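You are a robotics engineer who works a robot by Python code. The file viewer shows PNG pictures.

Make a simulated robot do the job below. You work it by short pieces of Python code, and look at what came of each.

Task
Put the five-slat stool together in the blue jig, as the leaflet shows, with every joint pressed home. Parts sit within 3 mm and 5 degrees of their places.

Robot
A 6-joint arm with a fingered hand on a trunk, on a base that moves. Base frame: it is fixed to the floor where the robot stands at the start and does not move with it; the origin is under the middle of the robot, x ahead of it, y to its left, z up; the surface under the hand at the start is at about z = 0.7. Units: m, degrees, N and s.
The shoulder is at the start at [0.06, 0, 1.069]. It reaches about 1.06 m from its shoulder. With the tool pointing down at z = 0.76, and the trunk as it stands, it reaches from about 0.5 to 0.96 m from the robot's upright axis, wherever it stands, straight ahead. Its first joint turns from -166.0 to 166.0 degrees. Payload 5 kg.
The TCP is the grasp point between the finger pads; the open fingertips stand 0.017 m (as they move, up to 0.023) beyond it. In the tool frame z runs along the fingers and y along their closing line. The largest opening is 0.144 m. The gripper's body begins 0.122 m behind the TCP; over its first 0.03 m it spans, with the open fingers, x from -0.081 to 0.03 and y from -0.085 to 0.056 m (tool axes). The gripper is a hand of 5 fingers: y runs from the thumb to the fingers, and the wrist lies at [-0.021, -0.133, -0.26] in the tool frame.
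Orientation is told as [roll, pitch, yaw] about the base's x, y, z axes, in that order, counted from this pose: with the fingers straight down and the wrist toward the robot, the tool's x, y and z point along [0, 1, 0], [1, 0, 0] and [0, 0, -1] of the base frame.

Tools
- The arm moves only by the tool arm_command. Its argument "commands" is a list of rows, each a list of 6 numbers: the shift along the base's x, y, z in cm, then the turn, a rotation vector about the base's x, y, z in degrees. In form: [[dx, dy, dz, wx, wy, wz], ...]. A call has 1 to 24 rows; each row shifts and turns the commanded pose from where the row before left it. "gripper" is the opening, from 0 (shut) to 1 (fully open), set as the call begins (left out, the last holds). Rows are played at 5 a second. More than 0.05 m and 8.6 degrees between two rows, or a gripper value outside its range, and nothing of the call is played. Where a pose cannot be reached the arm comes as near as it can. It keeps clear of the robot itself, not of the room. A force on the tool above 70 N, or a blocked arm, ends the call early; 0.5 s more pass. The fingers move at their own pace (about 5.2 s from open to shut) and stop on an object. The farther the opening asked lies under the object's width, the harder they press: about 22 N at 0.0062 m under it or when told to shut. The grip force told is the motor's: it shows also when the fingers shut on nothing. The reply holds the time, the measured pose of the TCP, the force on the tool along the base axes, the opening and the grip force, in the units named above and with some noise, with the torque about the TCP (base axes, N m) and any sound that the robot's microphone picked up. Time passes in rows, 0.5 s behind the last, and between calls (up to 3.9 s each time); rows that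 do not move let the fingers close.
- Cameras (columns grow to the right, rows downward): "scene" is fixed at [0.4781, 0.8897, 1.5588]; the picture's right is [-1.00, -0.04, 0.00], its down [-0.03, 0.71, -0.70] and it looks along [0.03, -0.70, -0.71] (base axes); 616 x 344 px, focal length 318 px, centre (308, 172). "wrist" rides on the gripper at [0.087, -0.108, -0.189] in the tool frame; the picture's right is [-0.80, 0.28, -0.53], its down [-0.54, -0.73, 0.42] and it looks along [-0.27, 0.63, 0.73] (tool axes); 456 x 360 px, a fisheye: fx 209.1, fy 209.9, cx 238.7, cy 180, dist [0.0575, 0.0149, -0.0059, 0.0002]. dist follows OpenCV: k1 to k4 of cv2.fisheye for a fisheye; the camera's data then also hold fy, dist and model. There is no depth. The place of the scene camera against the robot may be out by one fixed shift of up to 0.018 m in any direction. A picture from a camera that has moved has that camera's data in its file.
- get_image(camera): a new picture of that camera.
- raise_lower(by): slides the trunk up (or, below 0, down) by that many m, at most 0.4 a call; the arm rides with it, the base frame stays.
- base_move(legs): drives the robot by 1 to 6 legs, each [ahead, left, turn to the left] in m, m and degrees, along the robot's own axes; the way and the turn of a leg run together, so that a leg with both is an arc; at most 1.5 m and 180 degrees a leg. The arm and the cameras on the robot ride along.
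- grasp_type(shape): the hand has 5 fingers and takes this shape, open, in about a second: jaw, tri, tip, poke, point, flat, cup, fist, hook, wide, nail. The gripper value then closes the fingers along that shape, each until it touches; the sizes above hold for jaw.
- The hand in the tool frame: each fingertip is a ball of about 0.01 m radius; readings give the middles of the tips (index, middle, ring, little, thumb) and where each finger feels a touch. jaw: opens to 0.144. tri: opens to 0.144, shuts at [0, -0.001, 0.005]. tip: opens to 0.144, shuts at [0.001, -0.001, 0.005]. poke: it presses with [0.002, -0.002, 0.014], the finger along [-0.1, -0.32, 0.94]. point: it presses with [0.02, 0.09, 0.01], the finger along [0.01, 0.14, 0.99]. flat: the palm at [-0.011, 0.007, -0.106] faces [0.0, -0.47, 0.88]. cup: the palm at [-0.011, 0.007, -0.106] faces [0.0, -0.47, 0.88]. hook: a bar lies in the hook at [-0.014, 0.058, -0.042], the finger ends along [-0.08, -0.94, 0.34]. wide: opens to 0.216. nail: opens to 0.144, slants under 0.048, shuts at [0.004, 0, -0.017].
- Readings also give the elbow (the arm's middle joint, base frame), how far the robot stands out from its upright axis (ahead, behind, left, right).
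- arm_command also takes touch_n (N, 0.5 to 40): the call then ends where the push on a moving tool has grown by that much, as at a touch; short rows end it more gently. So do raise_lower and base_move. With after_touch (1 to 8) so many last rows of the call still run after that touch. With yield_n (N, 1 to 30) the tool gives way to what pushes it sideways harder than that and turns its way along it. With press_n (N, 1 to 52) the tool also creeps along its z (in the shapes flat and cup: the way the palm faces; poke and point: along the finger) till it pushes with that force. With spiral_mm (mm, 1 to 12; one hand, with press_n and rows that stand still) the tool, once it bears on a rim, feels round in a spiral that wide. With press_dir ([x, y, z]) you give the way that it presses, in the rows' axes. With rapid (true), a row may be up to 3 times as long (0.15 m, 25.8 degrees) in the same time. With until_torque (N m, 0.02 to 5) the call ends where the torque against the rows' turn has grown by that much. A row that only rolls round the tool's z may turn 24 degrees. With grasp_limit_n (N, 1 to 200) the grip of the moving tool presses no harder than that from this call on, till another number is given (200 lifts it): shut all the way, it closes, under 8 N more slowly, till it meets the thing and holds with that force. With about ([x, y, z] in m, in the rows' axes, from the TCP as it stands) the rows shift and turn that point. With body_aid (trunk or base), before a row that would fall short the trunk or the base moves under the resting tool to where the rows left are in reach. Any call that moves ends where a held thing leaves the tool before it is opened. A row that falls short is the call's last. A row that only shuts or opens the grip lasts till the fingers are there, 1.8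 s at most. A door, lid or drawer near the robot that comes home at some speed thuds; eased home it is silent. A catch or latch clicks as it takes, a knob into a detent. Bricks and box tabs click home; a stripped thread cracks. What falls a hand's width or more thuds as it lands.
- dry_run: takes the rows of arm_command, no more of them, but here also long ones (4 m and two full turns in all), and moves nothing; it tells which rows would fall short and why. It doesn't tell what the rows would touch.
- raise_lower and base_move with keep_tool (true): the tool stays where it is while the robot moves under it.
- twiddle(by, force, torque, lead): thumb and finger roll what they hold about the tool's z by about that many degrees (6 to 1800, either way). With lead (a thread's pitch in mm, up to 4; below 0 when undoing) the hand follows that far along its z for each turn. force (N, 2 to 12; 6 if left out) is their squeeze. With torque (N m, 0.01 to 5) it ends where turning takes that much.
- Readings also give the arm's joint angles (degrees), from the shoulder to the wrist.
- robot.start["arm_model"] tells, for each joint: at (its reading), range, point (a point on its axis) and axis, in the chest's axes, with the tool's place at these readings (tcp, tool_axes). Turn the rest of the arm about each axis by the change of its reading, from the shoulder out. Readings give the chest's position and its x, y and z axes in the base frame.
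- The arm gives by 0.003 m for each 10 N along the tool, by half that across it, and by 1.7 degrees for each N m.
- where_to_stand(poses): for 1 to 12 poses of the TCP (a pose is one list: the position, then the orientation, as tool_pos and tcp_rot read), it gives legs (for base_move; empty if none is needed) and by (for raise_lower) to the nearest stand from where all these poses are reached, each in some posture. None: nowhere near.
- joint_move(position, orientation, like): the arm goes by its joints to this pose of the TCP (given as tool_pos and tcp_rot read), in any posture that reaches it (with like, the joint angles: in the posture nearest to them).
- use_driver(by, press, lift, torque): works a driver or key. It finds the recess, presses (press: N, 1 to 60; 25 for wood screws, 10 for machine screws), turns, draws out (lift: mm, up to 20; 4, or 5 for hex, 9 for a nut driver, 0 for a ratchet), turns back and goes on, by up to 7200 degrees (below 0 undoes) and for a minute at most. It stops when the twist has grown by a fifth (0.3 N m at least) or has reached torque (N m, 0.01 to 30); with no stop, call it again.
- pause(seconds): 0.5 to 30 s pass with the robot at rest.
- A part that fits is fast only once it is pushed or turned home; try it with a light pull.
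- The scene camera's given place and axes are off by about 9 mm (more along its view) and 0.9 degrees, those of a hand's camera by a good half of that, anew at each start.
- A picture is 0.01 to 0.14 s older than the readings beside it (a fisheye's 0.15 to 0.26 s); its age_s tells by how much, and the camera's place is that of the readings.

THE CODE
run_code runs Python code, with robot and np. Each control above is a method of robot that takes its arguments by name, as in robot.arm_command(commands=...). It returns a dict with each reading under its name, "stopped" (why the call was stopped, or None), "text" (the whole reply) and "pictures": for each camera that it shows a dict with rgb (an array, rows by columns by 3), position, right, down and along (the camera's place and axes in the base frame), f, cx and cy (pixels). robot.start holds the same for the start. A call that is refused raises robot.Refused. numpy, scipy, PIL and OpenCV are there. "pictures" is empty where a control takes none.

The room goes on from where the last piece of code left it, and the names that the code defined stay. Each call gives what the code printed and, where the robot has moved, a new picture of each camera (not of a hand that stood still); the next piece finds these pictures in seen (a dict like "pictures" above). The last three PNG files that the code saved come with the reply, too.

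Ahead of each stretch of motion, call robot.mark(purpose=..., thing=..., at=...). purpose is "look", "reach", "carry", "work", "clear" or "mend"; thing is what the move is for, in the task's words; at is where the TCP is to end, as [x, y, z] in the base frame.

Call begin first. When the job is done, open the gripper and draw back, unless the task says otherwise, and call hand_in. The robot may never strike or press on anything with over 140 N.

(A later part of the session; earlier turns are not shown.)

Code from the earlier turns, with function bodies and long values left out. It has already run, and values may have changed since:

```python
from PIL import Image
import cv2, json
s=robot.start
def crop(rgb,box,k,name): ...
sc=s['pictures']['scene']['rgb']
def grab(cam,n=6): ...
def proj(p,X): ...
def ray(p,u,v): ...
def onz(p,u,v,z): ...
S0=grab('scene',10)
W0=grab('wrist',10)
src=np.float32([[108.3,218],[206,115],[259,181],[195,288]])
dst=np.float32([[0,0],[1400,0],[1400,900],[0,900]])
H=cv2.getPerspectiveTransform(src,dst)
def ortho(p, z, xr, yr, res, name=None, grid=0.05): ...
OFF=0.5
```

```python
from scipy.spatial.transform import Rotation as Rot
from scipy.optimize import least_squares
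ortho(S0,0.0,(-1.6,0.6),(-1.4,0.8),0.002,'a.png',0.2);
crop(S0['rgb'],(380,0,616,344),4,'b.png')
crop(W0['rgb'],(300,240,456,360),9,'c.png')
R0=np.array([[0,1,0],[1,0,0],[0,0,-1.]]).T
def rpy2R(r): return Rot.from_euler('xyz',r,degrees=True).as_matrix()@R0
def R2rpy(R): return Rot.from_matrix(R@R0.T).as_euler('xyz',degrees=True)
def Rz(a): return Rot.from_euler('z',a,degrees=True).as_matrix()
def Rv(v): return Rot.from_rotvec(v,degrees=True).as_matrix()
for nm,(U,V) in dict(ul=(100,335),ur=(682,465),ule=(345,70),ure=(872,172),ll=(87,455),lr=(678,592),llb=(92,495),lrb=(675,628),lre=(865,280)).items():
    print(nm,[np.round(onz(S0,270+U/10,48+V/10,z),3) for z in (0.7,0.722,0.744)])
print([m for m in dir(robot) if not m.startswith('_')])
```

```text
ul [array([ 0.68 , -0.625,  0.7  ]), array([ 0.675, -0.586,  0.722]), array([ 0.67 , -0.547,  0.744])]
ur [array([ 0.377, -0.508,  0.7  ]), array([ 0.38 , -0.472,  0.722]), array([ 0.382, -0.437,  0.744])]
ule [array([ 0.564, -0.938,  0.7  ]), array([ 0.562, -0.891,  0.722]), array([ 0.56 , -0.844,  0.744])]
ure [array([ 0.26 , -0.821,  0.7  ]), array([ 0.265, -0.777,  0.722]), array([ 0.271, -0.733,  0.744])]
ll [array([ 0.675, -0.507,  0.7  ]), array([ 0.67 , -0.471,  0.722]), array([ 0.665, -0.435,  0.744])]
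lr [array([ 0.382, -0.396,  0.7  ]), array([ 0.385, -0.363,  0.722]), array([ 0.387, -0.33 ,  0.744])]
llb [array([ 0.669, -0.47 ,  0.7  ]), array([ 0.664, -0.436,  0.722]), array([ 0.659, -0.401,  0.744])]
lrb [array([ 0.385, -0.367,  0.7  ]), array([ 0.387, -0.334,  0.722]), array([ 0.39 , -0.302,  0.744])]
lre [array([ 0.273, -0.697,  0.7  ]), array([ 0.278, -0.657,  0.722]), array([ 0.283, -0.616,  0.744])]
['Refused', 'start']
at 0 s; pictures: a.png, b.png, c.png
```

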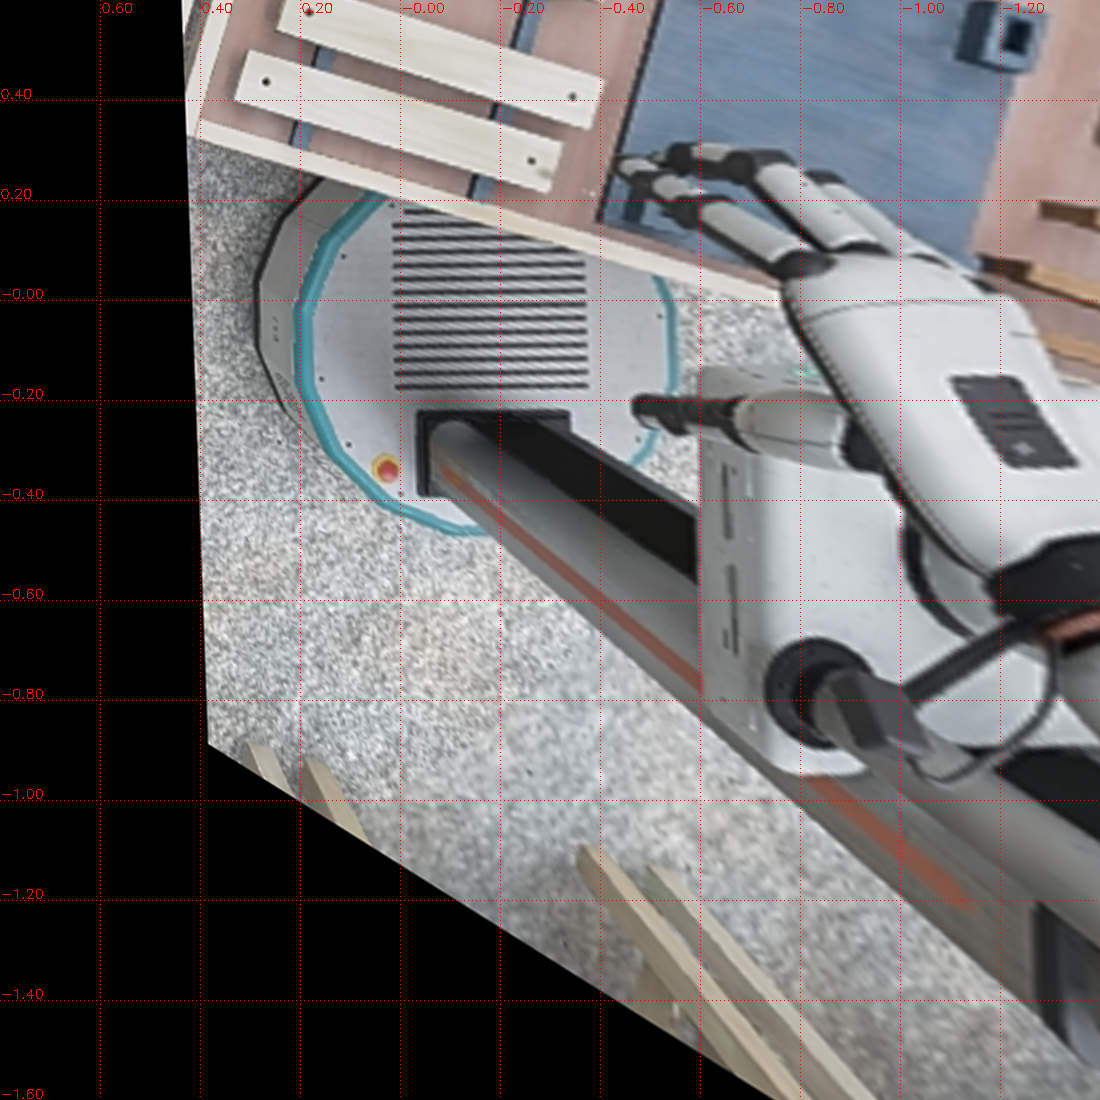

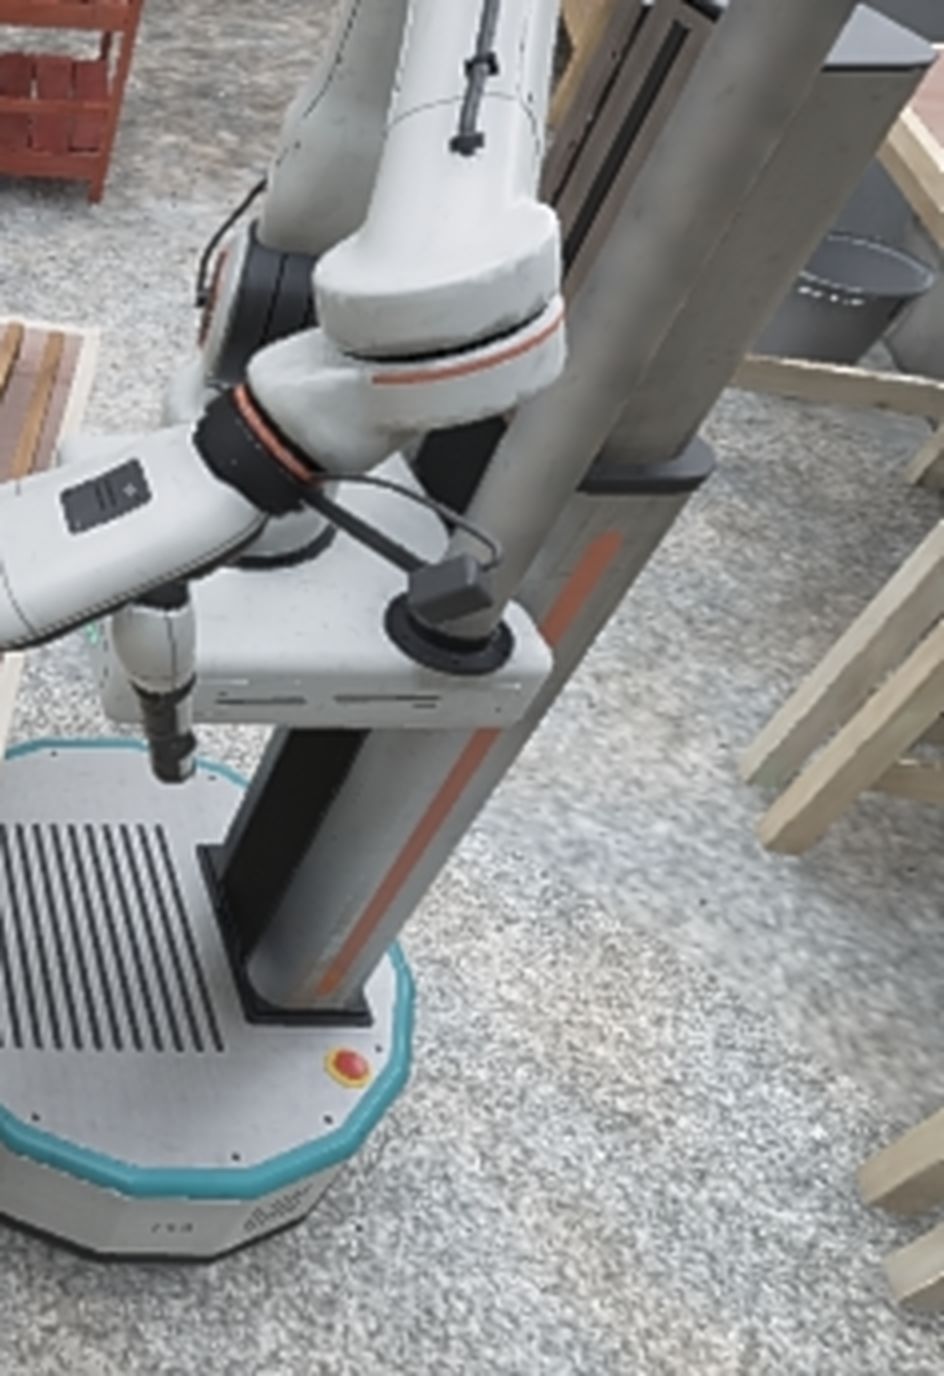

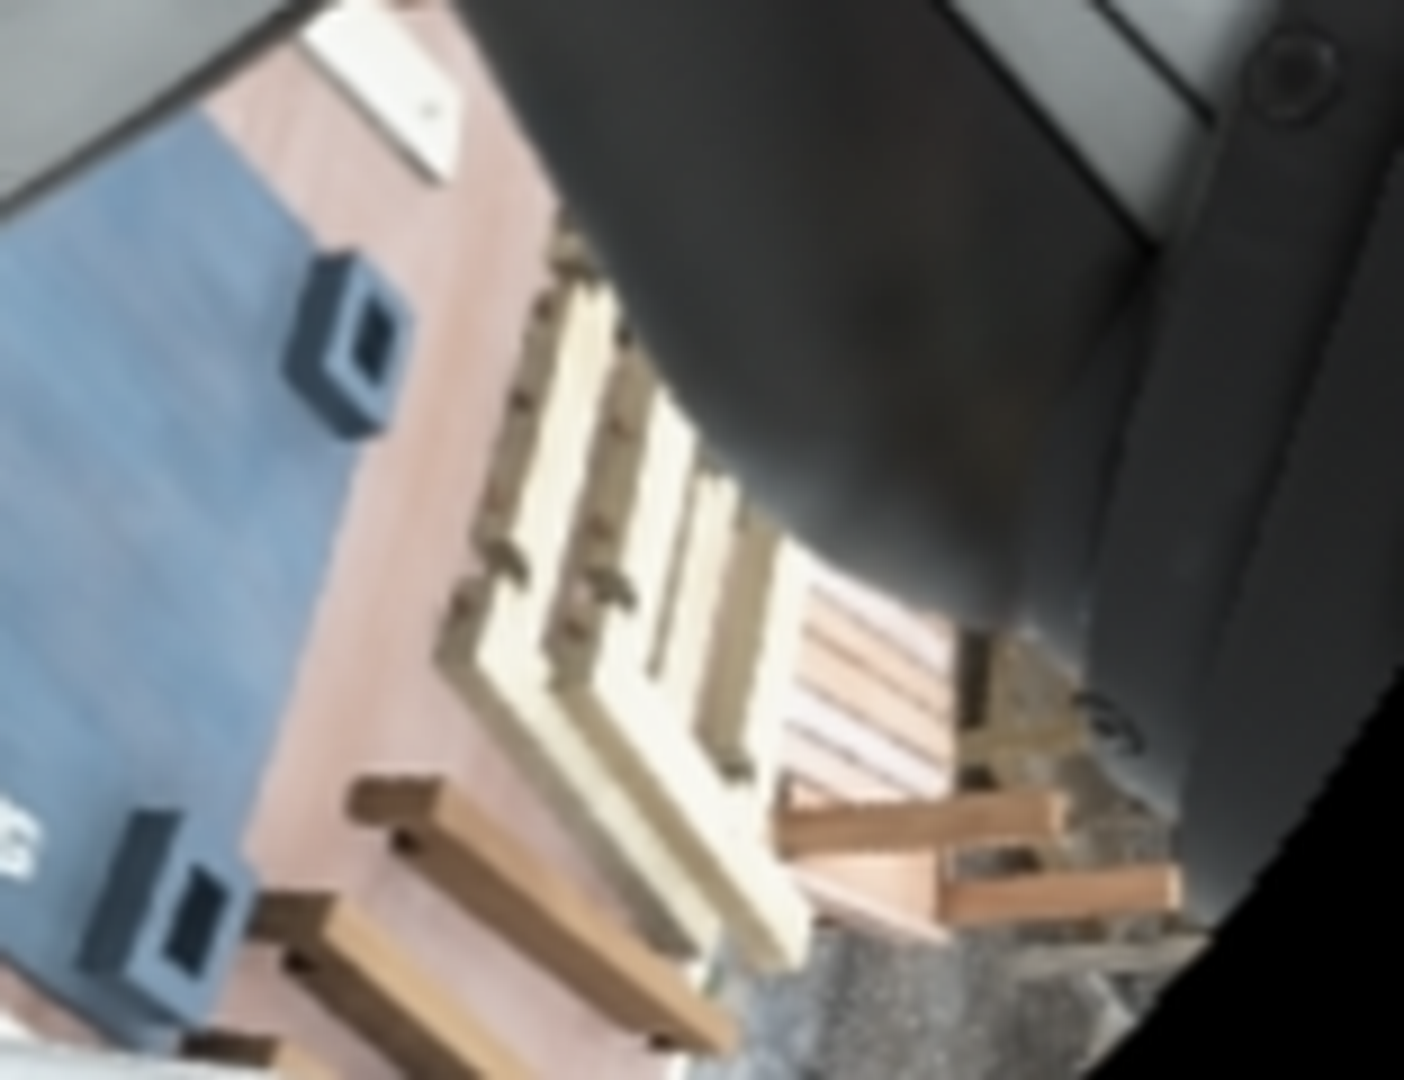

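```python
AM=robot.start['arm_model']; JI=[0,1,3,4,5,6]
Q0=np.array(AM['at'])[JI]; JP=np.array(AM['point'])[JI]; JA=np.array(AM['axis'])[JI]; JA/=np.linalg.norm(JA,axis=1)[:,None]; JR=np.array(AM['range'])[JI]
def rod(a,t):
    K=np.array([[0,-a[2],a[1]],[a[2],0,-a[0]],[-a[1],a[0],0]]); return np.eye(3)+np.sin(t)*K+(1-np.cos(t))*K@K
def fk(q,full=False):
    R=np.eye(3);t=np.zeros(3);ps=[];ax=[]
    for i in range(6):
        ps.append(R@JP[i]+t);ax.append(R@JA[i])
        r=rod(JA[i],np.radians(q[i]-Q0[i])); t=t+R@(JP[i]-r@JP[i]); R=R@r
    p=R@np.array(AM['tcp'])+t; Rt=R@np.array(AM['tool_axes']).T
    return (p,Rt,np.array(ps),np.array(ax)) if full else (p,Rt)
def ik(p,R,q,stand,it=60):
    # stand: x,y,heading,chest z
    Rb=Rz(stand[2]); pc=Rb.T@(np.array(p)-[stand[0],stand[1],stand[3]]); Rc=Rb.T@R; q=np.array(q,float)
    for i in range(it):
        a,b,ps,ax=fk(q,True); e=np.r_[pc-a,0.3*Rot.from_matrix(Rc@b.T).as_rotvec()]
        if np.linalg.norm(e)<1e-4:break
        J=np.r_[np.cross(ax,a-ps).T,0.3*ax.T]
        d=np.degrees(J.T@np.linalg.solve(J@J.T+1e-4*np.eye(6),e)); q+=d/max(1,np.abs(d).max()/12)
    J=np.r_[np.cross(ax,a-ps).T,0.3*ax.T]
    return q,np.linalg.norm(e),np.linalg.svd(J)[1][-1]
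PHI=-16.0; RT=Rz(PHI)
def T2B(p): return RT@np.array(p,float)
def B2T(p): return RT.T@np.array(p,float)
def sT(u,v,z): return np.round(B2T(onz(S0,u,v,z)),3)
print('sock',sT(220+398/6,45+733/6,.735),sT(220+547/6,45+459/6,.735), B2T(onz(W0,300+897/9,240+925/9,.735)),B2T(onz(W0,793/3,881/3,.735)))
print('frames',sT(270+100/10,48+33.5,.744),sT(270+68.2,48+46.5,.744),sT(270+87.2,48+17.2,.744),sT(270+52,48+23,.744),sT(270+8.7,48+45.5,.722),sT(270+67.8,48+59.2,.722),sT(270+50,48+33,.722))
print('rails',[(sT(270+a/10,48+b/10,.736),sT(270+c/10,48+d/10,.736)) for a,b,c,d in [(843,625,960,245),(988,725,1140,328),(1150,720,1243,352)]],sT(222+565/14,100+140/14,.736))
print('slats',[(sT(190+a/6,170+b/6,.725),sT(190+c/6,170+d/6,.725)) for a,b,c,d in [(202,586,461,140),(335,673,574,197),(622,713,819,225),(786,822,947,293)]],sT(222+474/14,100+818/14,.71),sT(222+790/14,100+208/14,.71))
```

```text
sock [0.551 0.214 0.735] [ 0.549 -0.083  0.735] [ 0.53369763 -0.81016925  0.735     ] [0.27762053 0.20575809 0.735     ]
frames [ 0.795 -0.341  0.744] [ 0.488 -0.314  0.744] [ 0.463 -0.63   0.744] [ 0.625 -0.51   0.744] [ 0.774 -0.268  0.722] [ 0.47  -0.243  0.722] [ 0.616 -0.446  0.722]
rails [(array([ 0.389, -0.22 ,  0.736]), array([ 0.404, -0.581,  0.736])), (array([ 0.313, -0.166,  0.736]), array([ 0.301, -0.524,  0.736])), (array([ 0.247, -0.191,  0.736]), array([ 0.249, -0.516,  0.736]))] [ 0.783 -0.096  0.736]
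slats [(array([0.579, 0.641, 0.725]), array([0.573, 0.346, 0.725])), (array([0.5  , 0.66 , 0.725]), array([0.496, 0.365, 0.725])), (array([0.369, 0.637, 0.725]), array([0.36 , 0.342, 0.725])), (array([0.285, 0.661, 0.725]), array([0.282, 0.365, 0.725]))] [0.691 0.181 0.71 ] [ 0.716 -0.117  0.71 ]
at 0 s; pictures: none, as the robot has not moved
```

```python
def RD(yaw=0): return RT@Rz(yaw)@R0     # hand down, yaw in table frame
def RF(t,yaw=0): return RT@Rz(yaw)@Rv([t,0,0])@Rz(-90)@R0   # frame grip; t=0 lying, t=90 upright
print(np.round(RT.T@RF(90),2))
P={}
P['f1']=((.625,-.51,.738),RF(0,-5));P['f1u']=((.6,-.4,.95),RF(30));P['f2']=((.616,-.446,.716),RF(0,-5))
P['fm']=((.5,-.2,.97),RF(60))
P['fp1']=((.414,.211,.83),RF(90));P['fp2']=((.414,-.085,.83),RF(90));P['fp2u']=((.414,-.085,.92),RF(90))
for i,(a,b) in enumerate([(.396,-.4),(.307,-.345),(.248,-.34),(.78,.08)]): P['r%d'%i]=((a,b,.725),RD())
P['r2u']=((.3,-.3,1.08),RD())
for i,a in enumerate([.32,.51]): P['rl%d'%i]=((a,.063,.84),RD())
P['rl45']=((.414,.063,.9),RD(-50));P['rl45b']=((.414,.063,.9),RD(50))
for i,(a,b) in enumerate([(.576,.49),(.283,.51),(.7,.03)]): P['s%d'%i]=((a,b,.72),RD())
for i,(a,b) in enumerate([(.29,.063),(.54,.063),(.29,-.085),(.29,.21),(.54,.21)]): P['sp%d'%i]=((a,b,1.07),RD())
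def evalstand(st,verbose=False):
    out=[]
    qn=np.array([0,20,100,0,0,0.])
    for k,(p,R) in P.items():
        best=None
        for seed in ([0,20,100,-60,70,70],[0,20,100,60,60,-60],[0,20,100,0,40,0]):
            q,e,sv=ik(T2B(p),R,seed,st)
            m=np.minimum(q-JR[:,0],JR[:,1]-q).min()
            sc=(-100*e-10 if e>1e-3 else min(m,sv*400))
            if best is None or sc>best[0]: best=(sc,q,e,sv,m)
            if verbose: print('  ',k,np.round(q),round(e,4),round(sv,3),round(m))
        out.append(best[0])
    return np.array(out)
import time
t=time.time()
b=T2B([-.25,0.0,0]); st=[b[0],b[1],PHI,1.0685]
evalstand(st,True); print(time.time()-t)
```

```text
[[ 1.  0.  0.]
 [ 0. -0.  1.]
 [ 0. -1. -0.]]
   f1 [ 25.  92.   6. -55.  78.  57.] 0.1044 0.012 4
   f1 [ 25.  85.  19. -54.  71.  63.] 0.1031 0.008 17
   f1 [ 25.  91.   6. -55.  77.  56.] 0.1043 0.012 4
   f1u [ 28.  76.   4. -38. 108.  30.] 0.0948 0.007 2
   f1u [ 28.  79.  -0. -39. 105.  30.] 0.0875 0.0 -2
   f1u [ 28.  76.   5. -38. 108.  30.] 0.0955 0.009 3
   f2 [ 21.  93.   7. -58.  80.  60.] 0.0776 0.014 5
   f2 [ 21.  95.   3. -58.  81.  59.] 0.0748 0.006 1
   f2 [ 21.  89.  15. -58.  76.  64.] 0.0759 0.017 13
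   fm [ 28.  72.  13. -28. 133.  17.] 0.0032 0.002 11
   fm [ 28.  73.  11. -29. 134.  16.] 0.0032 0.002 9
   fm [ 28.  72.  13. -28. 133.  17.] 0.0032 0.002 11
   fp1 [ 5. 51. 91. 41. 76. 22.] 0.0 0.109 56
   fp1 [ 5. 51. 91. 41. 76. 22.] 0.0 0.109 56
   fp1 [ 5. 51. 91. 41. 76. 22.] 0.0 0.109 56
   fp2 [ 31.  63.  66.  11. 104.   9.] 0.0 0.085 55
   fp2 [ 31.  63.  66.  11. 104.   9.] 0.0 0.085 55
   fp2 [ 31.  63.  66.  11. 104.   9.] 0.0 0.085 55
   fp2u [ 31.  54.  68.   8. 111.  11.] 0.0 0.087 53
   fp2u [ 31.  54.  68.   8. 111.  11.] 0.0 0.087 53
   fp2u [ 31.  54.  68.   7. 111.  11.] 0.0 0.087 53
   r0 [  43.   52.   84.   51.   33. -101.] 0.0 0.058 63
   r0 [  43.   52.   84.   51.   33. -101.] 0.0 0.058 63
   r0 [  43.   52.   84.   51.   33. -102.] 0.0001 0.058 63
   r1 [ 45.  41. 106. -92. -30.  69.] 0.0 0.052 41
   r1 [  45.   41.  106.   73.   30. -126.] 0.0 0.052 41
   r1 [  45.   41.  106.   73.   30. -126.] 0.0 0.052 41
   r2 [ 50.  37. 115. -86. -32.  60.] 0.0001 0.056 32
   r2 [  50.   37.  115.   78.   32. -137.] 0.0 0.056 32
   r2 [  50.   37.  115.   78.   32. -137.] 0.0 0.056 32
   r3 [ -4.  91.  10. -15.  44.  -5.] 0.0645 0.02 8
   r3 [ -4.  94.   5. -16.  48.  -7.] 0.0654 0.011 3
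   r3 [ -4.  93.   6. -16.  48.  -6.] 0.0657 0.012 4
   r2u [ 42.   6. 100.  17.  58. -73.] 0.0 0.107 47
   r2u [ 42.   6. 100.  17.  58. -73.] 0.0 0.107 47
   r2u [ 42.   6. 100.  17.  58. -73.] 0.0 0.107 47
   rl0 [  -7.   11.  133. -101.    5.  104.] 0.0001 0.008 14
   rl0 [ -7.  11. 133.  81.  -5. -73.] 0.0001 0.008 14
   rl0 [  -7.   11.  133. -101.    5.  104.] 0.0001 0.008 14
   rl1 [ -4.  34.  96. -16.  15.  12.] 0.0 0.033 51
   rl1 [ -4.  34.  96. -16.  15.  12.] 0.0 0.033 51
   rl1 [ -4.  34.  96. -16.  15.  12.] 0.0001 0.033 51
   rl45 [-17.  23. 104. -63.  56.  84.] 0.0 0.1 43
   rl45 [-17.  23. 104. -63.  56.  84.] 0.0 0.1 43
   rl45 [-17.  23. 104. -63.  56.  84.] 0.0 0.1 43
   rl45b [   5.   25.  102.   36.   48. -102.] 0.0 0.091 45
   rl45b [   5.   25.  102.   36.   48. -102.] 0.0001 0.091 45
   rl45b [   5.   25.  102.   36.   48. -102.] 0.0 0.091 45
   s0 [-37.  86.  20. -43.  53.  38.] 0.0222 0.007 18
   s0 [-37.  90.  13. -43.  56.  35.] 0.0225 0.022 11
   s0 [-37.  93.   6. -42.  60.  31.] 0.0231 0.012 4
   s1 [-55.  50.  89. -72.  40.  96.] 0.0001 0.069 58
   s1 [-55.  50.  89. 128. -40. -64.] 0.0 0.069 36
   s1 [-55.  50.  89. -72.  40.  96.] 0.0 0.069 58
   s2 [ -1.  83.  26. -11.  40.  -9.] 0.0001 0.028 24
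   s2 [ -1.  83.  26. -11.  40.  -9.] 0.0001 0.028 24
   s2 [ -1.  83.  26. -11.  40.  -9.] 0.0 0.028 24
   sp0 [ -7. -15. 123. -18.  41.   1.] 0.0 0.07 24
   sp0 [ -7. -15. 123. -18.  41.   1.] 0.0 0.07 24
   sp0 [ -7. -15. 123. -18.  41.   1.] 0.0001 0.07 24
   sp1 [ -4.  26.  76. -17.  49.  -7.] 0.0 0.091 71
   sp1 [ -4.  26.  76. -17.  49.  -7.] 0.0 0.091 71
   sp1 [ -4.  26.  76. -17.  49.  -7.] 0.0001 0.091 71
   sp2 [ 17. -13. 121.   6.  43. -38.] 0.0 0.075 26
   sp2 [ 17. -13. 121.   6.  43. -38.] 0.0 0.075 26
   sp2 [ 17. -13. 121.   6.  43. -38.] 0.0 0.075 26
   sp3 [-29.  -7. 116. -39.  48.  32.] 0.0 0.087 31
   sp3 [-29.  -7. 116. -39.  48.  32.] 0.0 0.087 31
   sp3 [-29.  -7. 116. -39.  48.  32.] 0.0 0.087 31
   sp4 [-18.  31.  68. -29.  54.  10.] 0.0001 0.082 66
   sp4 [-18.  31.  68. -29.  54.  10.] 0.0 0.082 66
   sp4 [-18.  31.  68. -29.  54.  10.] 0.0001 0.082 66
0.31122589111328125
at 0 s; pictures: none, as the robot has not moved
```

```python
def evalstand(st,verbose=False):
    out=[]
    for k,(p,R) in P.items():
        q,e,sv=ik(T2B(p),R,[0,20,90,0,60,0],st)
        m=np.minimum(q-JR[:,0],JR[:,1]-q).min()
        out.append(-100*e-10 if e>1e-3 else min(m,sv*300))
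        if verbose: print('  ',k,np.round(q),round(e,4),round(sv,3),round(m))
    return np.array(out)
res=[]
for u in (-.24,-.2,-.16,-.12):
  for v in (-.15,-.1,-.05,0):
    for z in (.75,.8,.85,.9,.95):
        b=T2B([u,v,0]); o=evalstand([b[0],b[1],PHI,z]); res.append((round(o.min(),1),u,v,z,list(P)[o.argmin()]))
res.sort(reverse=True); print(res[:15])
_,u,v,z,_=res[0]; b=T2B([u,v,0]); evalstand([b[0],b[1],PHI,z],True)
```

```text
[(np.float64(0.0), -0.12, -0.1, 0.95, 'f1u'), (np.float64(-11.8), -0.12, -0.05, 0.95, 'f1u'), (np.float64(-11.8), -0.12, -0.1, 0.9, 'f1u'), (np.float64(-12.6), -0.16, -0.1, 0.95, 'f1u'), (np.float64(-12.7), -0.12, -0.15, 0.95, 's0'), (np.float64(-12.9), -0.12, -0.15, 0.9, 's0'), (np.float64(-13.3), -0.12, -0.05, 0.9, 'f1u'), (np.float64(-13.3), -0.12, -0.15, 0.85, 's0'), (np.float64(-13.7), -0.12, 0, 0.95, 'f1u'), (np.float64(-13.7), -0.12, -0.1, 0.85, 'f1u'), (np.float64(-14.4), -0.16, -0.05, 0.95, 'f1u'), (np.float64(-14.4), -0.16, -0.1, 0.9, 'f1u'), (np.float64(-14.5), -0.16, -0.15, 0.9, 's0'), (np.float64(-14.6), -0.16, -0.15, 0.95, 's0'), (np.float64(-14.7), -0.12, -0.15, 0.8, 'f1u')]
   f1 [ 22.  60.  48. -61.  77.  66.] 0.0001 0.057 46
   f1u [ 26.  61.  12. -54. 130.  15.] 0.0007 0.0 10
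   f2 [ 17.  55.  61. -62.  73.  77.] 0.0001 0.073 59
   fm [ 26.  25.  75. -14. 109.  27.] 0.0 0.09 55
   fp1 [ -7.  23. 119.  51.  68.  28.] 0.0 0.117 28
   fp2 [ 28.  29. 108.  17.  95.   9.] 0.0 0.127 39
   fp2u [ 28.  21. 106.  12. 105.  12.] 0.0 0.124 41
   r0 [  45.   20.  119.   56.   32. -109.] 0.0 0.061 28
   r1 [  49.    7.  137.   64.   33. -121.] 0.0 0.061 10
   r2 [  56.    2.  144.   62.   37. -127.] 0.0 0.069 3
   r3 [-13.  60.  50. -24.  39.  12.] 0.0001 0.062 48
   r2u [ 44. -22. 111.   6.  77. -72.] 0.0 0.109 36
   rl0 [-30. -19. 143. -48.  33.  52.] 0.0 0.058 4
   rl1 [-18.   9. 114. -35.  27.  34.] 0.0 0.055 33
   rl45 [-34.   4. 112. -63.  79.  79.] 0.0 0.122 35
   rl45b [ -7.  -3. 119.  25.  49. -80.] 0.0 0.092 28
   s0 [-49.  73.  28. -51.  67.  43.] 0.0 0.028 26
   s1 [-70.  43.  83. -63.  60.  83.] 0.0 0.091 64
   s2 [-10.  44.  80. -24.  24.  19.] 0.0 0.052 67
   sp0 [-34. -31. 119. -43.  73.  18.] 0.0001 0.091 28
   sp1 [-17.   6.  85. -30.  63.   4.] 0.0 0.1 62
   sp2 [  1. -38. 123. -18.  69. -20.] 0.0 0.075 24
   sp3 [-53. -14. 106. -54.  80.  37.] 0.0 0.122 41
   sp4 [-32.  17.  71. -41.  72.  17.] 0.0 0.086 69
at 0 s; pictures: none, as the robot has not moved
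```

```python
PA=dict(P); P={k:v for k,v in PA.items() if k[0]!='s'}
P['f1u']=((.58,-.42,.88),RF(35)); P['rt0']=((.32,.063,1.05),RD()); P['rt1']=((.32,-.085,1.05),RD());P['rt2']=((.51,.21,1.05),RD());P['rl2']=((.32,-.04,.84),RD())
res=[]
for u in (-.24,-.2,-.16,-.12):
  for v in (-.35,-.3,-.25,-.2,-.15):
    for z in (.8,.85,.9,.95,1.0):
        b=T2B([u,v,0]); o=evalstand([b[0],b[1],PHI,z]); res.append((round(float(o.min()),1),u,v,z,list(P)[o.argmin()]))
res.sort(reverse=True); print(res[:15])
_,u,v,z,_=res[0]; b=T2B([u,v,0]); evalstand([b[0],b[1],PHI,z],True);print(b)
```

```text
[(1.3, -0.12, -0.15, 0.85, 'r2'), (-1.8, -0.12, -0.15, 0.9, 'r2'), (-3.6, -0.12, -0.15, 0.95, 'r2'), (-3.9, -0.12, -0.15, 1.0, 'r2'), (-4.0, -0.12, -0.2, 0.85, 'r2'), (-7.4, -0.12, -0.2, 0.9, 'r2'), (-9.4, -0.12, -0.2, 0.95, 'r2'), (-9.7, -0.12, -0.2, 1.0, 'r2'), (-10.8, -0.12, -0.2, 0.8, 'rt2'), (-10.8, -0.16, -0.15, 1.0, 'r3'), (-10.8, -0.16, -0.15, 0.95, 'r3'), (-11.1, -0.16, -0.15, 0.9, 'r3'), (-11.3, -0.12, -0.25, 0.85, 'r3'), (-11.5, -0.12, -0.15, 0.8, 'f1u'), (-12.0, -0.12, -0.25, 0.9, 'r2')]
   f1 [ 18.  52.  50. -63.  87.  61.] 0.0 0.059 48
   f1u [ 26.  51.  26. -47. 127.  18.] 0.0 0.022 24
   f2 [ 13.  46.  62. -63.  84.  70.] 0.0 0.074 60
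   fm [ 21.  22.  66. -22. 124.  28.] 0.0 0.075 40
   fp1 [-13.  13. 115.  46.  70.  44.] 0.0001 0.118 32
   fp2 [ 23.  17. 110.  16. 101.  17.] 0.0 0.127 37
   fp2u [ 23.  11. 104.  11. 112.  20.] 0.0 0.12 43
   r0 [ 40.   5. 122.  37.  37. -85.] 0.0 0.072 25
   r1 [ 43. -11. 139.  38.  38. -89.] 0.0 0.071 8
   r2 [ 50. -19. 146.  36.  45. -97.] 0.0001 0.077 1
   r3 [-17.  60.  37. -28.  56.   7.] 0.0 0.043 35
   r2u [ 37. -23.  97.  -5.  90. -63.] 0.0 0.11 50
   rl0 [-38. -21. 129. -46.  53.  42.] 0.0 0.086 18
   rl1 [-24.   6. 103. -35.  45.  26.] 0.0 0.087 44
   rl45 [-39.   5.  96. -67.  97.  67.] 0.0 0.11 51
   rl45b [-14.  -5. 107.  12.  59. -65.] 0.0 0.105 40
   rt0 [-38. -20.  99. -48.  85.  15.] 0.0 0.113 48
   rt1 [-10. -29. 106. -29.  79. -11.] 0.0 0.091 41
   rt2 [-38.  22.  53. -49.  90.  11.] 0.0001 0.063 51
   rl2 [-20. -30. 136. -31.  47.  19.] 0.0 0.068 11
[-0.15669701 -0.11111277  0.        ]
at 0 s; pictures: none, as the robot has not moved
```

```python
PB=dict(P); P={k:v for k,v in PB.items() if k not in('r3','rt2')}; P['rt2']=((.32,.21,1.05),RD());P['f1u']=((.55,-.38,.88),RF(35))
res=[]
for u in (-.24,-.22,-.2,-.18,-.16,-.14):
  for v in (-.35,-.3,-.25,-.2,-.15,-.1):
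    for z in (.85,.9,.95,1.0):
        b=T2B([u,v,0]); o=evalstand([b[0],b[1],PHI,z]); res.append((round(float(o.min()),1),u,v,z,list(P)[o.argmin()]))
res.sort(reverse=True); print(res[:12])
_,u,v,z,_=res[0]; b=T2B([u,v,0]); evalstand([b[0],b[1],PHI,z],True);print(b)
P={k:v for k,v in PA.items() if k[0]=='s' or k=='r3'}
res=[]
for u in (-.2,-.18,-.16,-.14,-.12):
  for v in (0,.05,.1,.15,.2,.25,.3):
    for z in (.85,.9,.95,1.0):
        b=T2B([u,v,0]); o=evalstand([b[0],b[1],PHI,z]); res.append((round(float(o.min()),1),u,v,z,list(P)[o.argmin()]))
res.sort(reverse=True); print(res[:12])
```

```text
[(7.3, -0.14, -0.1, 0.85, 'f1'), (6.4, -0.14, -0.1, 0.9, 'r2'), (5.4, -0.16, -0.15, 0.85, 'r2'), (3.2, -0.14, -0.15, 0.85, 'r2'), (2.5, -0.16, -0.15, 0.9, 'r2'), (2.2, -0.16, -0.1, 0.95, 'f1'), (1.9, -0.14, -0.1, 0.95, 'rl2'), (1.5, -0.16, -0.1, 1.0, 'rl2'), (0.9, -0.16, -0.15, 0.95, 'r2'), (0.6, -0.16, -0.15, 1.0, 'r2'), (0.5, -0.16, -0.2, 0.85, 'r2'), (0.3, -0.14, -0.15, 0.9, 'r2')]
   f1 [ 21.  65.  26. -65.  95.  49.] 0.0001 0.024 24
   f1u [ 28.  49.  31. -45. 124.  19.] 0.0 0.028 29
   f2 [ 17.  54.  49. -63.  87.  63.] 0.0 0.058 47
   fm [ 25.  30.  55. -27. 132.  21.] 0.0001 0.059 32
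   fp1 [ -6.  15. 113.  41.  76.  40.] 0.0 0.122 34
   fp2 [ 27.  22. 102.  11. 106.  13.] 0.0 0.121 45
   fp2u [ 27.  17.  96.   6. 118.  16.] 0.0 0.112 46
   r0 [ 43.  12. 113.  35.  41. -87.] 0.0 0.08 34
   r1 [ 46.  -3. 131.  39.  41. -94.] 0.0 0.078 16
   r2 [  53.  -10.  138.   38.   46. -101.] 0.0001 0.085 9
   r2u [ 42. -16.  91.  -3.  91. -68.] 0.0 0.116 56
   rl0 [-28. -22. 131. -38.  48.  31.] 0.0 0.077 16
   rl1 [-17.   6. 103. -29.  42.  17.] 0.0 0.083 44
   rl45 [-33.   3.  98. -65.  92.  64.] 0.0 0.113 49
   rl45b [ -7.  -3. 105.  14.  63. -74.] 0.0 0.113 42
   rt0 [-28. -21. 100. -41.  81.   7.] 0.0 0.107 47
   rt1 [  1. -27. 104. -21.  77. -23.] 0.0 0.094 43
   rl2 [ -9. -29. 135. -20.  43.   3.] 0.0 0.063 12
   rt2 [-47.  -7.  88. -53.  88.  23.] 0.0 0.105 59
[-0.16214037 -0.05753694  0.        ]
[(20.1, -0.12, 0.05, 0.85, 'r3'), (19.9, -0.12, 0.1, 0.85, 'r3'), (19.6, -0.12, 0, 0.85, 'r3'), (19.1, -0.12, 0.15, 0.85, 'r3'), (19.0, -0.12, 0.1, 0.9, 's2'), (18.8, -0.12, 0.15, 0.9, 's1'), (18.4, -0.12, 0.05, 0.9, 's2'), (18.2, -0.12, 0, 0.9, 's2'), (18.0, -0.14, 0.05, 0.9, 'r3'), (17.9, -0.14, 0.15, 0.95, 'r3'), (17.8, -0.14, 0.1, 0.9, 'r3'), (17.4, -0.14, 0, 0.9, 'r3')]
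at 0 s; pictures: none, as the robot has not moved
```

```python
for i in range(3):
    p=robot.get_image(camera='wrist')['pictures']['wrist']; print(p['position'],p['along'])
LAST=[robot.start]; LOG=[]
def show(r,keys=('clock','tool_pos','tcp_rot','contact_force','torque','opening','finger_force','joint angles')):
    LAST[0]=r; LOG.append({k:v for k,v in r.items() if k!='pictures'})
    print(r['text'] if keys is None else {k:r.get(k) for k in keys}, '| T',np.round(B2T(r['tool_pos']),4),'| stopped',r['stopped'])
    ex={k:v for k,v in r.items() if k not in robot.start}
    if ex and keys is not None: print('   extra',ex)
    return r
def cur(): r=LAST[0]; return np.array(r['tool_pos']),rpy2R(r['tcp_rot'])
def stand(): r=LAST[0]; c=r['chest position']; return [c[0],c[1],r['robot x, y, heading'][2],c[2]]
def curq(): return np.array(LAST[0]['joint angles'])[JI]
def plan(wps,vmax=0.04,wmax=7.0,smooth=0.03,start=None,ease=2):
    # wps: list of (pos base, R); returns rows, poses. corners rounded over `smooth` m
    p0,Ra=start or cur(); Ps=[p0];Rs=[Ra]
    for p,R in wps:
        p=np.array(p,float); a,b=Ps[-1],Rs[-1]; rv=Rot.from_matrix(R@b.T).as_rotvec(degrees=True)
        n=max(2,int(np.ceil(40*max(np.linalg.norm(p-a)/vmax,np.linalg.norm(rv)/wmax))))
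        for i in range(1,n+1): Ps.append(a+(p-a)*i/n); Rs.append(Rv(rv*i/n)@b)
    Ps=np.array(Ps); Q=Rot.from_matrix(np.array(Rs)).as_quat()
    for i in range(1,len(Q)):
        if Q[i]@Q[i-1]<0: Q[i]*=-1
    X=np.c_[Ps,Q]; N=len(X); h=int(40*smooth/vmax)
    X=np.array([X[i-min(h,i,N-1-i):i+min(h,i,N-1-i)+1].mean(0) for i in range(N)])
    n=int(np.ceil((N-1)/40))
    while True:
        w=np.array([min(1,(i+1)/(ease+1),(n-i)/(ease+1)) for i in range(n)])
        if w.sum()>=(N-1)/40: break
        n+=1
    sidx=np.r_[0,np.cumsum(w)]/w.sum()*(N-1)
    Y=np.stack([np.interp(sidx,np.arange(N),X[:,j]) for j in range(7)],1)
    RR=Rot.from_quat(Y[:,3:]).as_matrix()
    rows=[list(map(float,np.r_[100*(Y[i+1,:3]-Y[i,:3]),Rot.from_matrix(RR[i+1]@RR[i].T).as_rotvec(degrees=True)])) for i in range(n)]
    return rows,[(Y[i,:3],RR[i]) for i in range(1,n+1)]
def check(poses,st=None,q=None,every=3):
    q=curq() if q is None else q; st=st or stand()
    for i,(p,R) in enumerate(poses):
        q2,e,sv=ik(p,R,q,st); d=np.abs(q2-q).max(); q=q2
        if i%every==0 or i==len(poses)-1 or e>1e-3: print(i,np.round(B2T(p),3),np.round(q),round(e,4),round(sv,3),round(d))
    return q
def run(rows,quiet=False,**kw):
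    n=int(np.ceil(len(rows)/24)); k=int(np.ceil(len(rows)/n))
    for i in range(0,len(rows),k):
        r=robot.arm_command(commands=rows[i:i+k],**kw)
        if r['stopped']: break
    return show(r)
def go(wps,vmax=0.04,wmax=7.0,smooth=0.03,ease=2,start=None,**kw):
    rows,_=plan(wps,vmax,wmax,smooth,start,ease); return run(rows,**kw)
b=T2B([-.10,-.21,0]); print(b)
robot.mark(purpose='reach',thing='upper side frame',at=[0.308+b[0],0.395+b[1],0.85])
r=show(robot.base_move(legs=[[float(b[0]),float(b[1]),0]]),None)
r=show(robot.raise_lower(by=-0.17),None)
```

```text
[0.2012 0.4809 1.2056] [ 0.6275 -0.2674 -0.7312]
[0.2012 0.4809 1.2056] [ 0.6275 -0.2674 -0.7312]
[0.2012 0.4809 1.2056] [ 0.6275 -0.2674 -0.7312]
[-0.15401001 -0.17430122  0.        ]
clock: 1.8
tool_pos: [0.1514, 0.2241, 1.0155]
tcp_rot: [-0.1, -0.1, 0.1]
contact_force: [-0.4, -0.2, 0.0]
torque: [-0.03, 0.04, -0.01]
opening: 0.1437
finger_force: 0.0
shape: jaw
fingertips: [[0.0092, 0.081, 0.0048], [-0.0163, 0.0825, 0.0055], [-0.0399, 0.0834, 0.0003], [-0.0613, 0.0802, -0.0257], [0.0, -0.0828, 0.003]]
joint angles: [-72.8, -5.4, 0.0, 122.0, -61.2, 69.3, 74.8]
elbow: [-0.0962, -0.1674, 1.4261]
trunk travel left (down, up): [-0.478, 0.112]
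robot x, y, heading: [-0.1565, -0.1689, -0.1]
stands out: [0.416, 0.319, 0.501, 0.319]
chest position: [-0.1565, -0.1678, 1.0687]
chest axes: [[1.0, 0.0014, -0.0003], [-0.0014, 1.0, -0.0016], [0.0003, 0.0016, 1.0]] | T [0.0838 0.2572 1.0155] | stopped None
clock: 4.5
tool_pos: [0.1508, 0.2234, 0.8448]
tcp_rot: [-0.2, -0.1, 0.1]
contact_force: [0.0, 0.4, -0.3]
torque: [-0.02, 0.0, 0.01]
opening: 0.1437
finger_force: 0.1
shape: jaw
fingertips: [[0.0092, 0.081, 0.0048], [-0.0163, 0.0825, 0.0055], [-0.0399, 0.0834, 0.0003], [-0.0613, 0.0802, -0.0257], [0.0, -0.0828, 0.003]]
joint angles: [-72.8, -5.4, 0.0, 122.0, -61.2, 69.2, 74.8]
elbow: [-0.0963, -0.1647, 1.2555]
trunk travel left (down, up): [-0.308, 0.282]
robot x, y, heading: [-0.1566, -0.1691, -0.1]
stands out: [0.416, 0.319, 0.5, 0.319]
chest position: [-0.1548, -0.1714, 0.8993]
chest axes: [[1.0, 0.0014, 0.0], [-0.0014, 1.0, -0.0013], [0.0, 0.0013, 1.0]] | T [0.0834 0.2563 0.8448] | stopped None
at 4 s; pictures: scene, wrist
```

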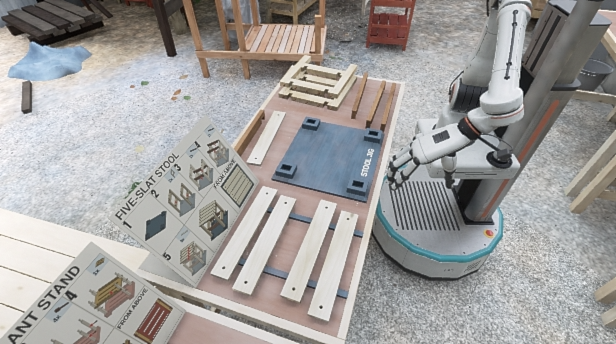

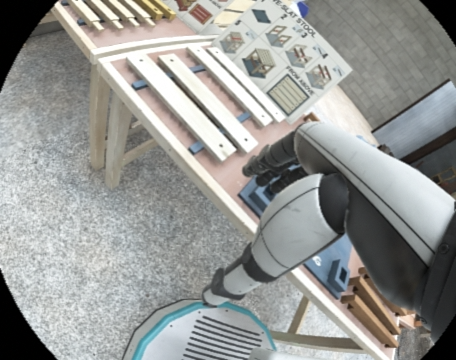

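```python
S1=grab('scene',8); W1=grab('wrist',10)
crop(S1['rgb'],(265,105,400,210),10,'a.png')
rows,poses=plan([(T2B([.27,.06,.875]),RD(-65))])
q=check(poses)
rows2,poses2=plan([(T2B([.46,-.30,.87]),RD(-90)),(T2B([.625,-.51,.80]),RD(-95))],start=poses[-1]); check(poses2,q=q)
print(robot.dry_run(commands=rows)['text'])
```

```text
0 [0.089 0.251 0.846] [-73.  -5. 122. -62.  71.  76.] 0.0 0.126 2
3 [0.13  0.207 0.852] [-68.  -6. 121. -64.  82.  82.] 0.0 0.132 4
6 [0.177 0.158 0.86 ] [-61.  -5. 120. -65.  92.  86.] 0.0 0.132 3
9 [0.223 0.109 0.867] [-52.  -3. 117. -65. 101.  90.] 0.0 0.128 3
12 [0.265 0.065 0.874] [-42.  -0. 113. -66. 108.  93.] 0.0 0.123 2
13 [0.27  0.06  0.875] [-41.   0. 112. -66. 109.  93.] 0.0001 0.122 1
0 [0.276 0.049 0.875] [-39.  -0. 113. -66. 108.  93.] 0.0 0.123 2
3 [ 0.323 -0.041  0.874] [-26.  -4. 116. -66. 103.  90.] 0.0 0.128 5
6 [ 0.376 -0.141  0.872] [-10.  -3. 116. -65.  96.  86.] 0.0 0.128 5
9 [ 0.429 -0.242  0.871] [  5.   3. 110. -65.  91.  82.] 0.0 0.122 5
12 [ 0.489 -0.337  0.858] [ 17.  13.  99. -64.  86.  78.] 0.0 0.112 4
15 [ 0.557 -0.423  0.829] [ 25.  27.  83. -63.  83.  74.] 0.0 0.097 6
18 [ 0.617 -0.5    0.803] [ 31.  42.  63. -63.  85.  67.] 0.0 0.075 6
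19 [ 0.625 -0.51   0.8  ] [ 31.  45.  60. -63.  86.  65.] 0.0 0.071 3
every row is in reach
fingertips at the last pose, as now bent (base frame): [[0.298, -0.096, 0.871], [0.273, -0.101, 0.87], [0.251, -0.105, 0.876], [0.228, -0.106, 0.902], [0.263, 0.065, 0.873]]
at 4 s; pictures: scene, wrist, a.png
```

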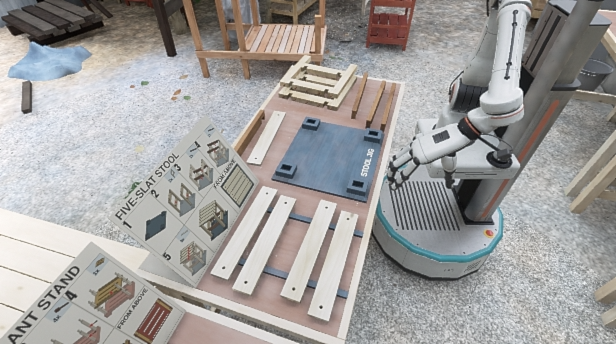

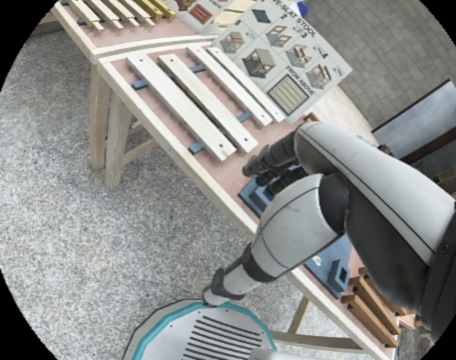

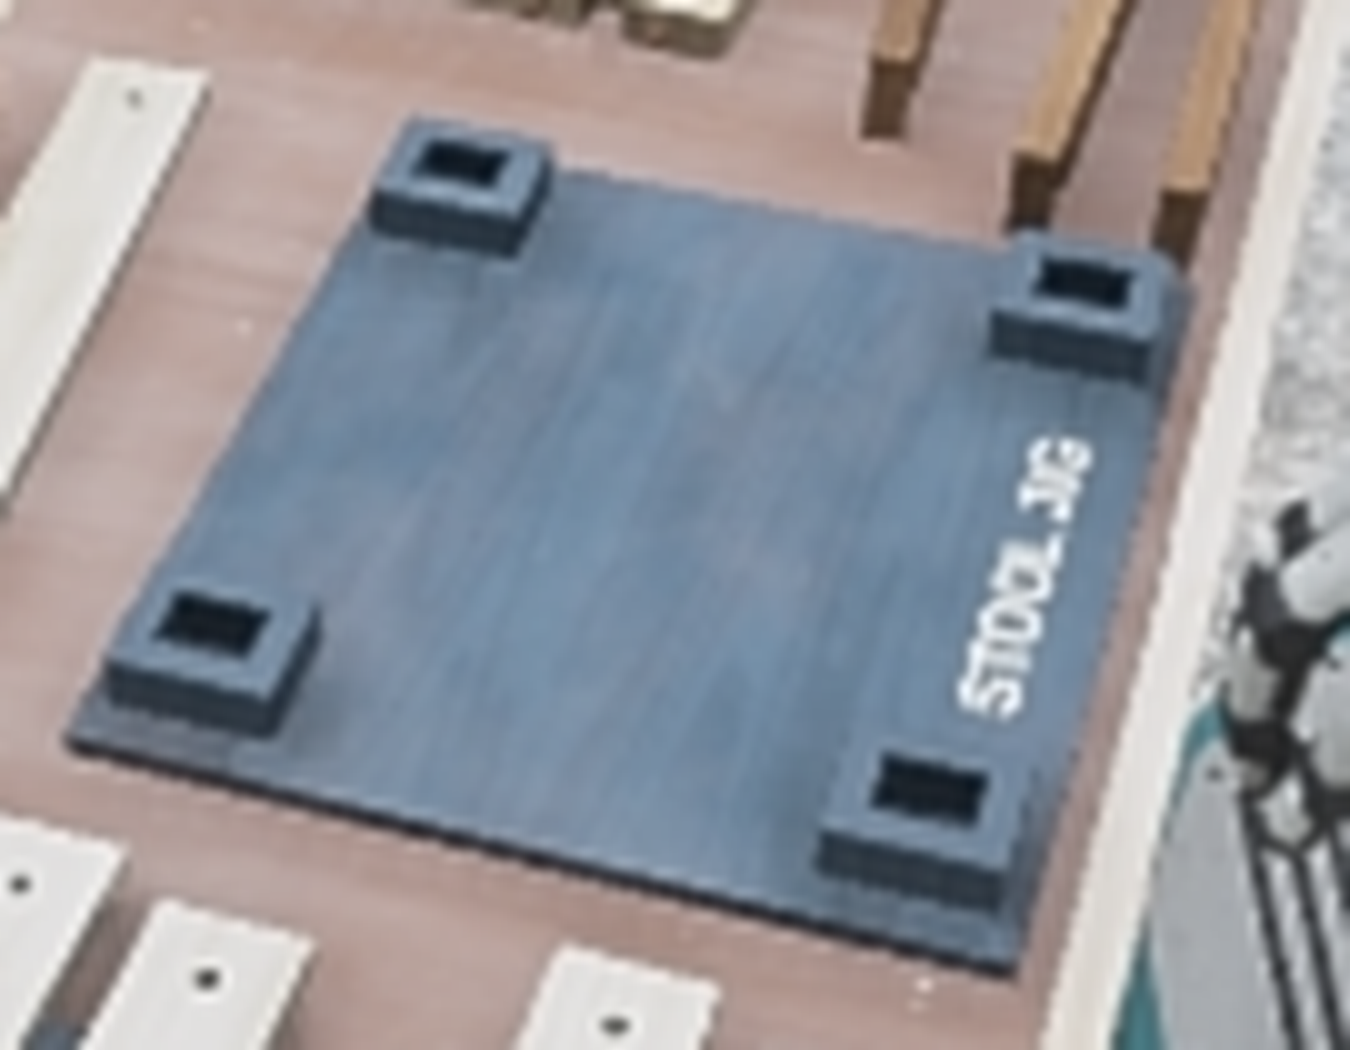

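```python
VIEWS={}
def snap(name,n=10):
    w=grab('wrist',n); s=grab('scene',3); w.pop('ims'); s.pop('ims')
    w['read']=s['read']={k:v for k,v in LAST[0].items() if k!='pictures'}
    VIEWS['W'+name]=w; VIEWS['S'+name]=s; return w,s
W0['read']=S0['read']={k:v for k,v in robot.start.items() if k!='pictures'}; W1['read']=S1['read']=LOG[-1]
VIEWS.update(W0=W0,S0=S0,W1=W1,S1=S1)
def mark(purpose,thing,pT): robot.mark(purpose=purpose,thing=thing,at=[float(x) for x in T2B(pT)])
mark('reach','upper side frame',[.625,-.51,.74])
go([(T2B([.27,.06,.875]),RD(-65))],wmax=8,ease=1,gripper=0.55)
W2,S2=snap('2')
go([(T2B([.46,-.29,.87]),RD(-88))],ease=1)
W3,S3=snap('3')
crop(W2['rgb'],(0,0,456,360),3,'a.png');crop(W3['rgb'],(0,0,456,360),3,'b.png')
```

```text
{'clock': 7.9, 'tool_pos': [0.2777, -0.0158, 0.876], 'tcp_rot': [0.0, 0.0, -81.0], 'contact_force': [-0.3, 0.0, 0.1], 'torque': [0.0, -0.03, -0.01], 'opening': 0.0801, 'finger_force': 0.1, 'joint angles': [-40.3, 0.2, 0.0, 111.6, -66.0, 109.1, 92.5]} | T [0.2713 0.0614 0.876 ] | stopped None
   extra {"joints allow a turn about the tool's z of": [120.0, -80.0]}
{'clock': 11.2, 'tool_pos': [0.3625, -0.4081, 0.8675], 'tcp_rot': [0.2, 0.1, -104.2], 'contact_force': [0.2, 0.8, -0.5], 'torque': [-0.02, -0.06, 0.0], 'opening': 0.0802, 'finger_force': 0.1, 'joint angles': [12.4, 7.4, 0.0, 104.4, -64.3, 87.5, 79.5]} | T [ 0.4609 -0.2924  0.8675] | stopped None
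   extra {"joints allow a turn about the tool's z of": [150.0, -70.0]}
at 11 s; pictures: scene, wrist, a.png, b.png
```

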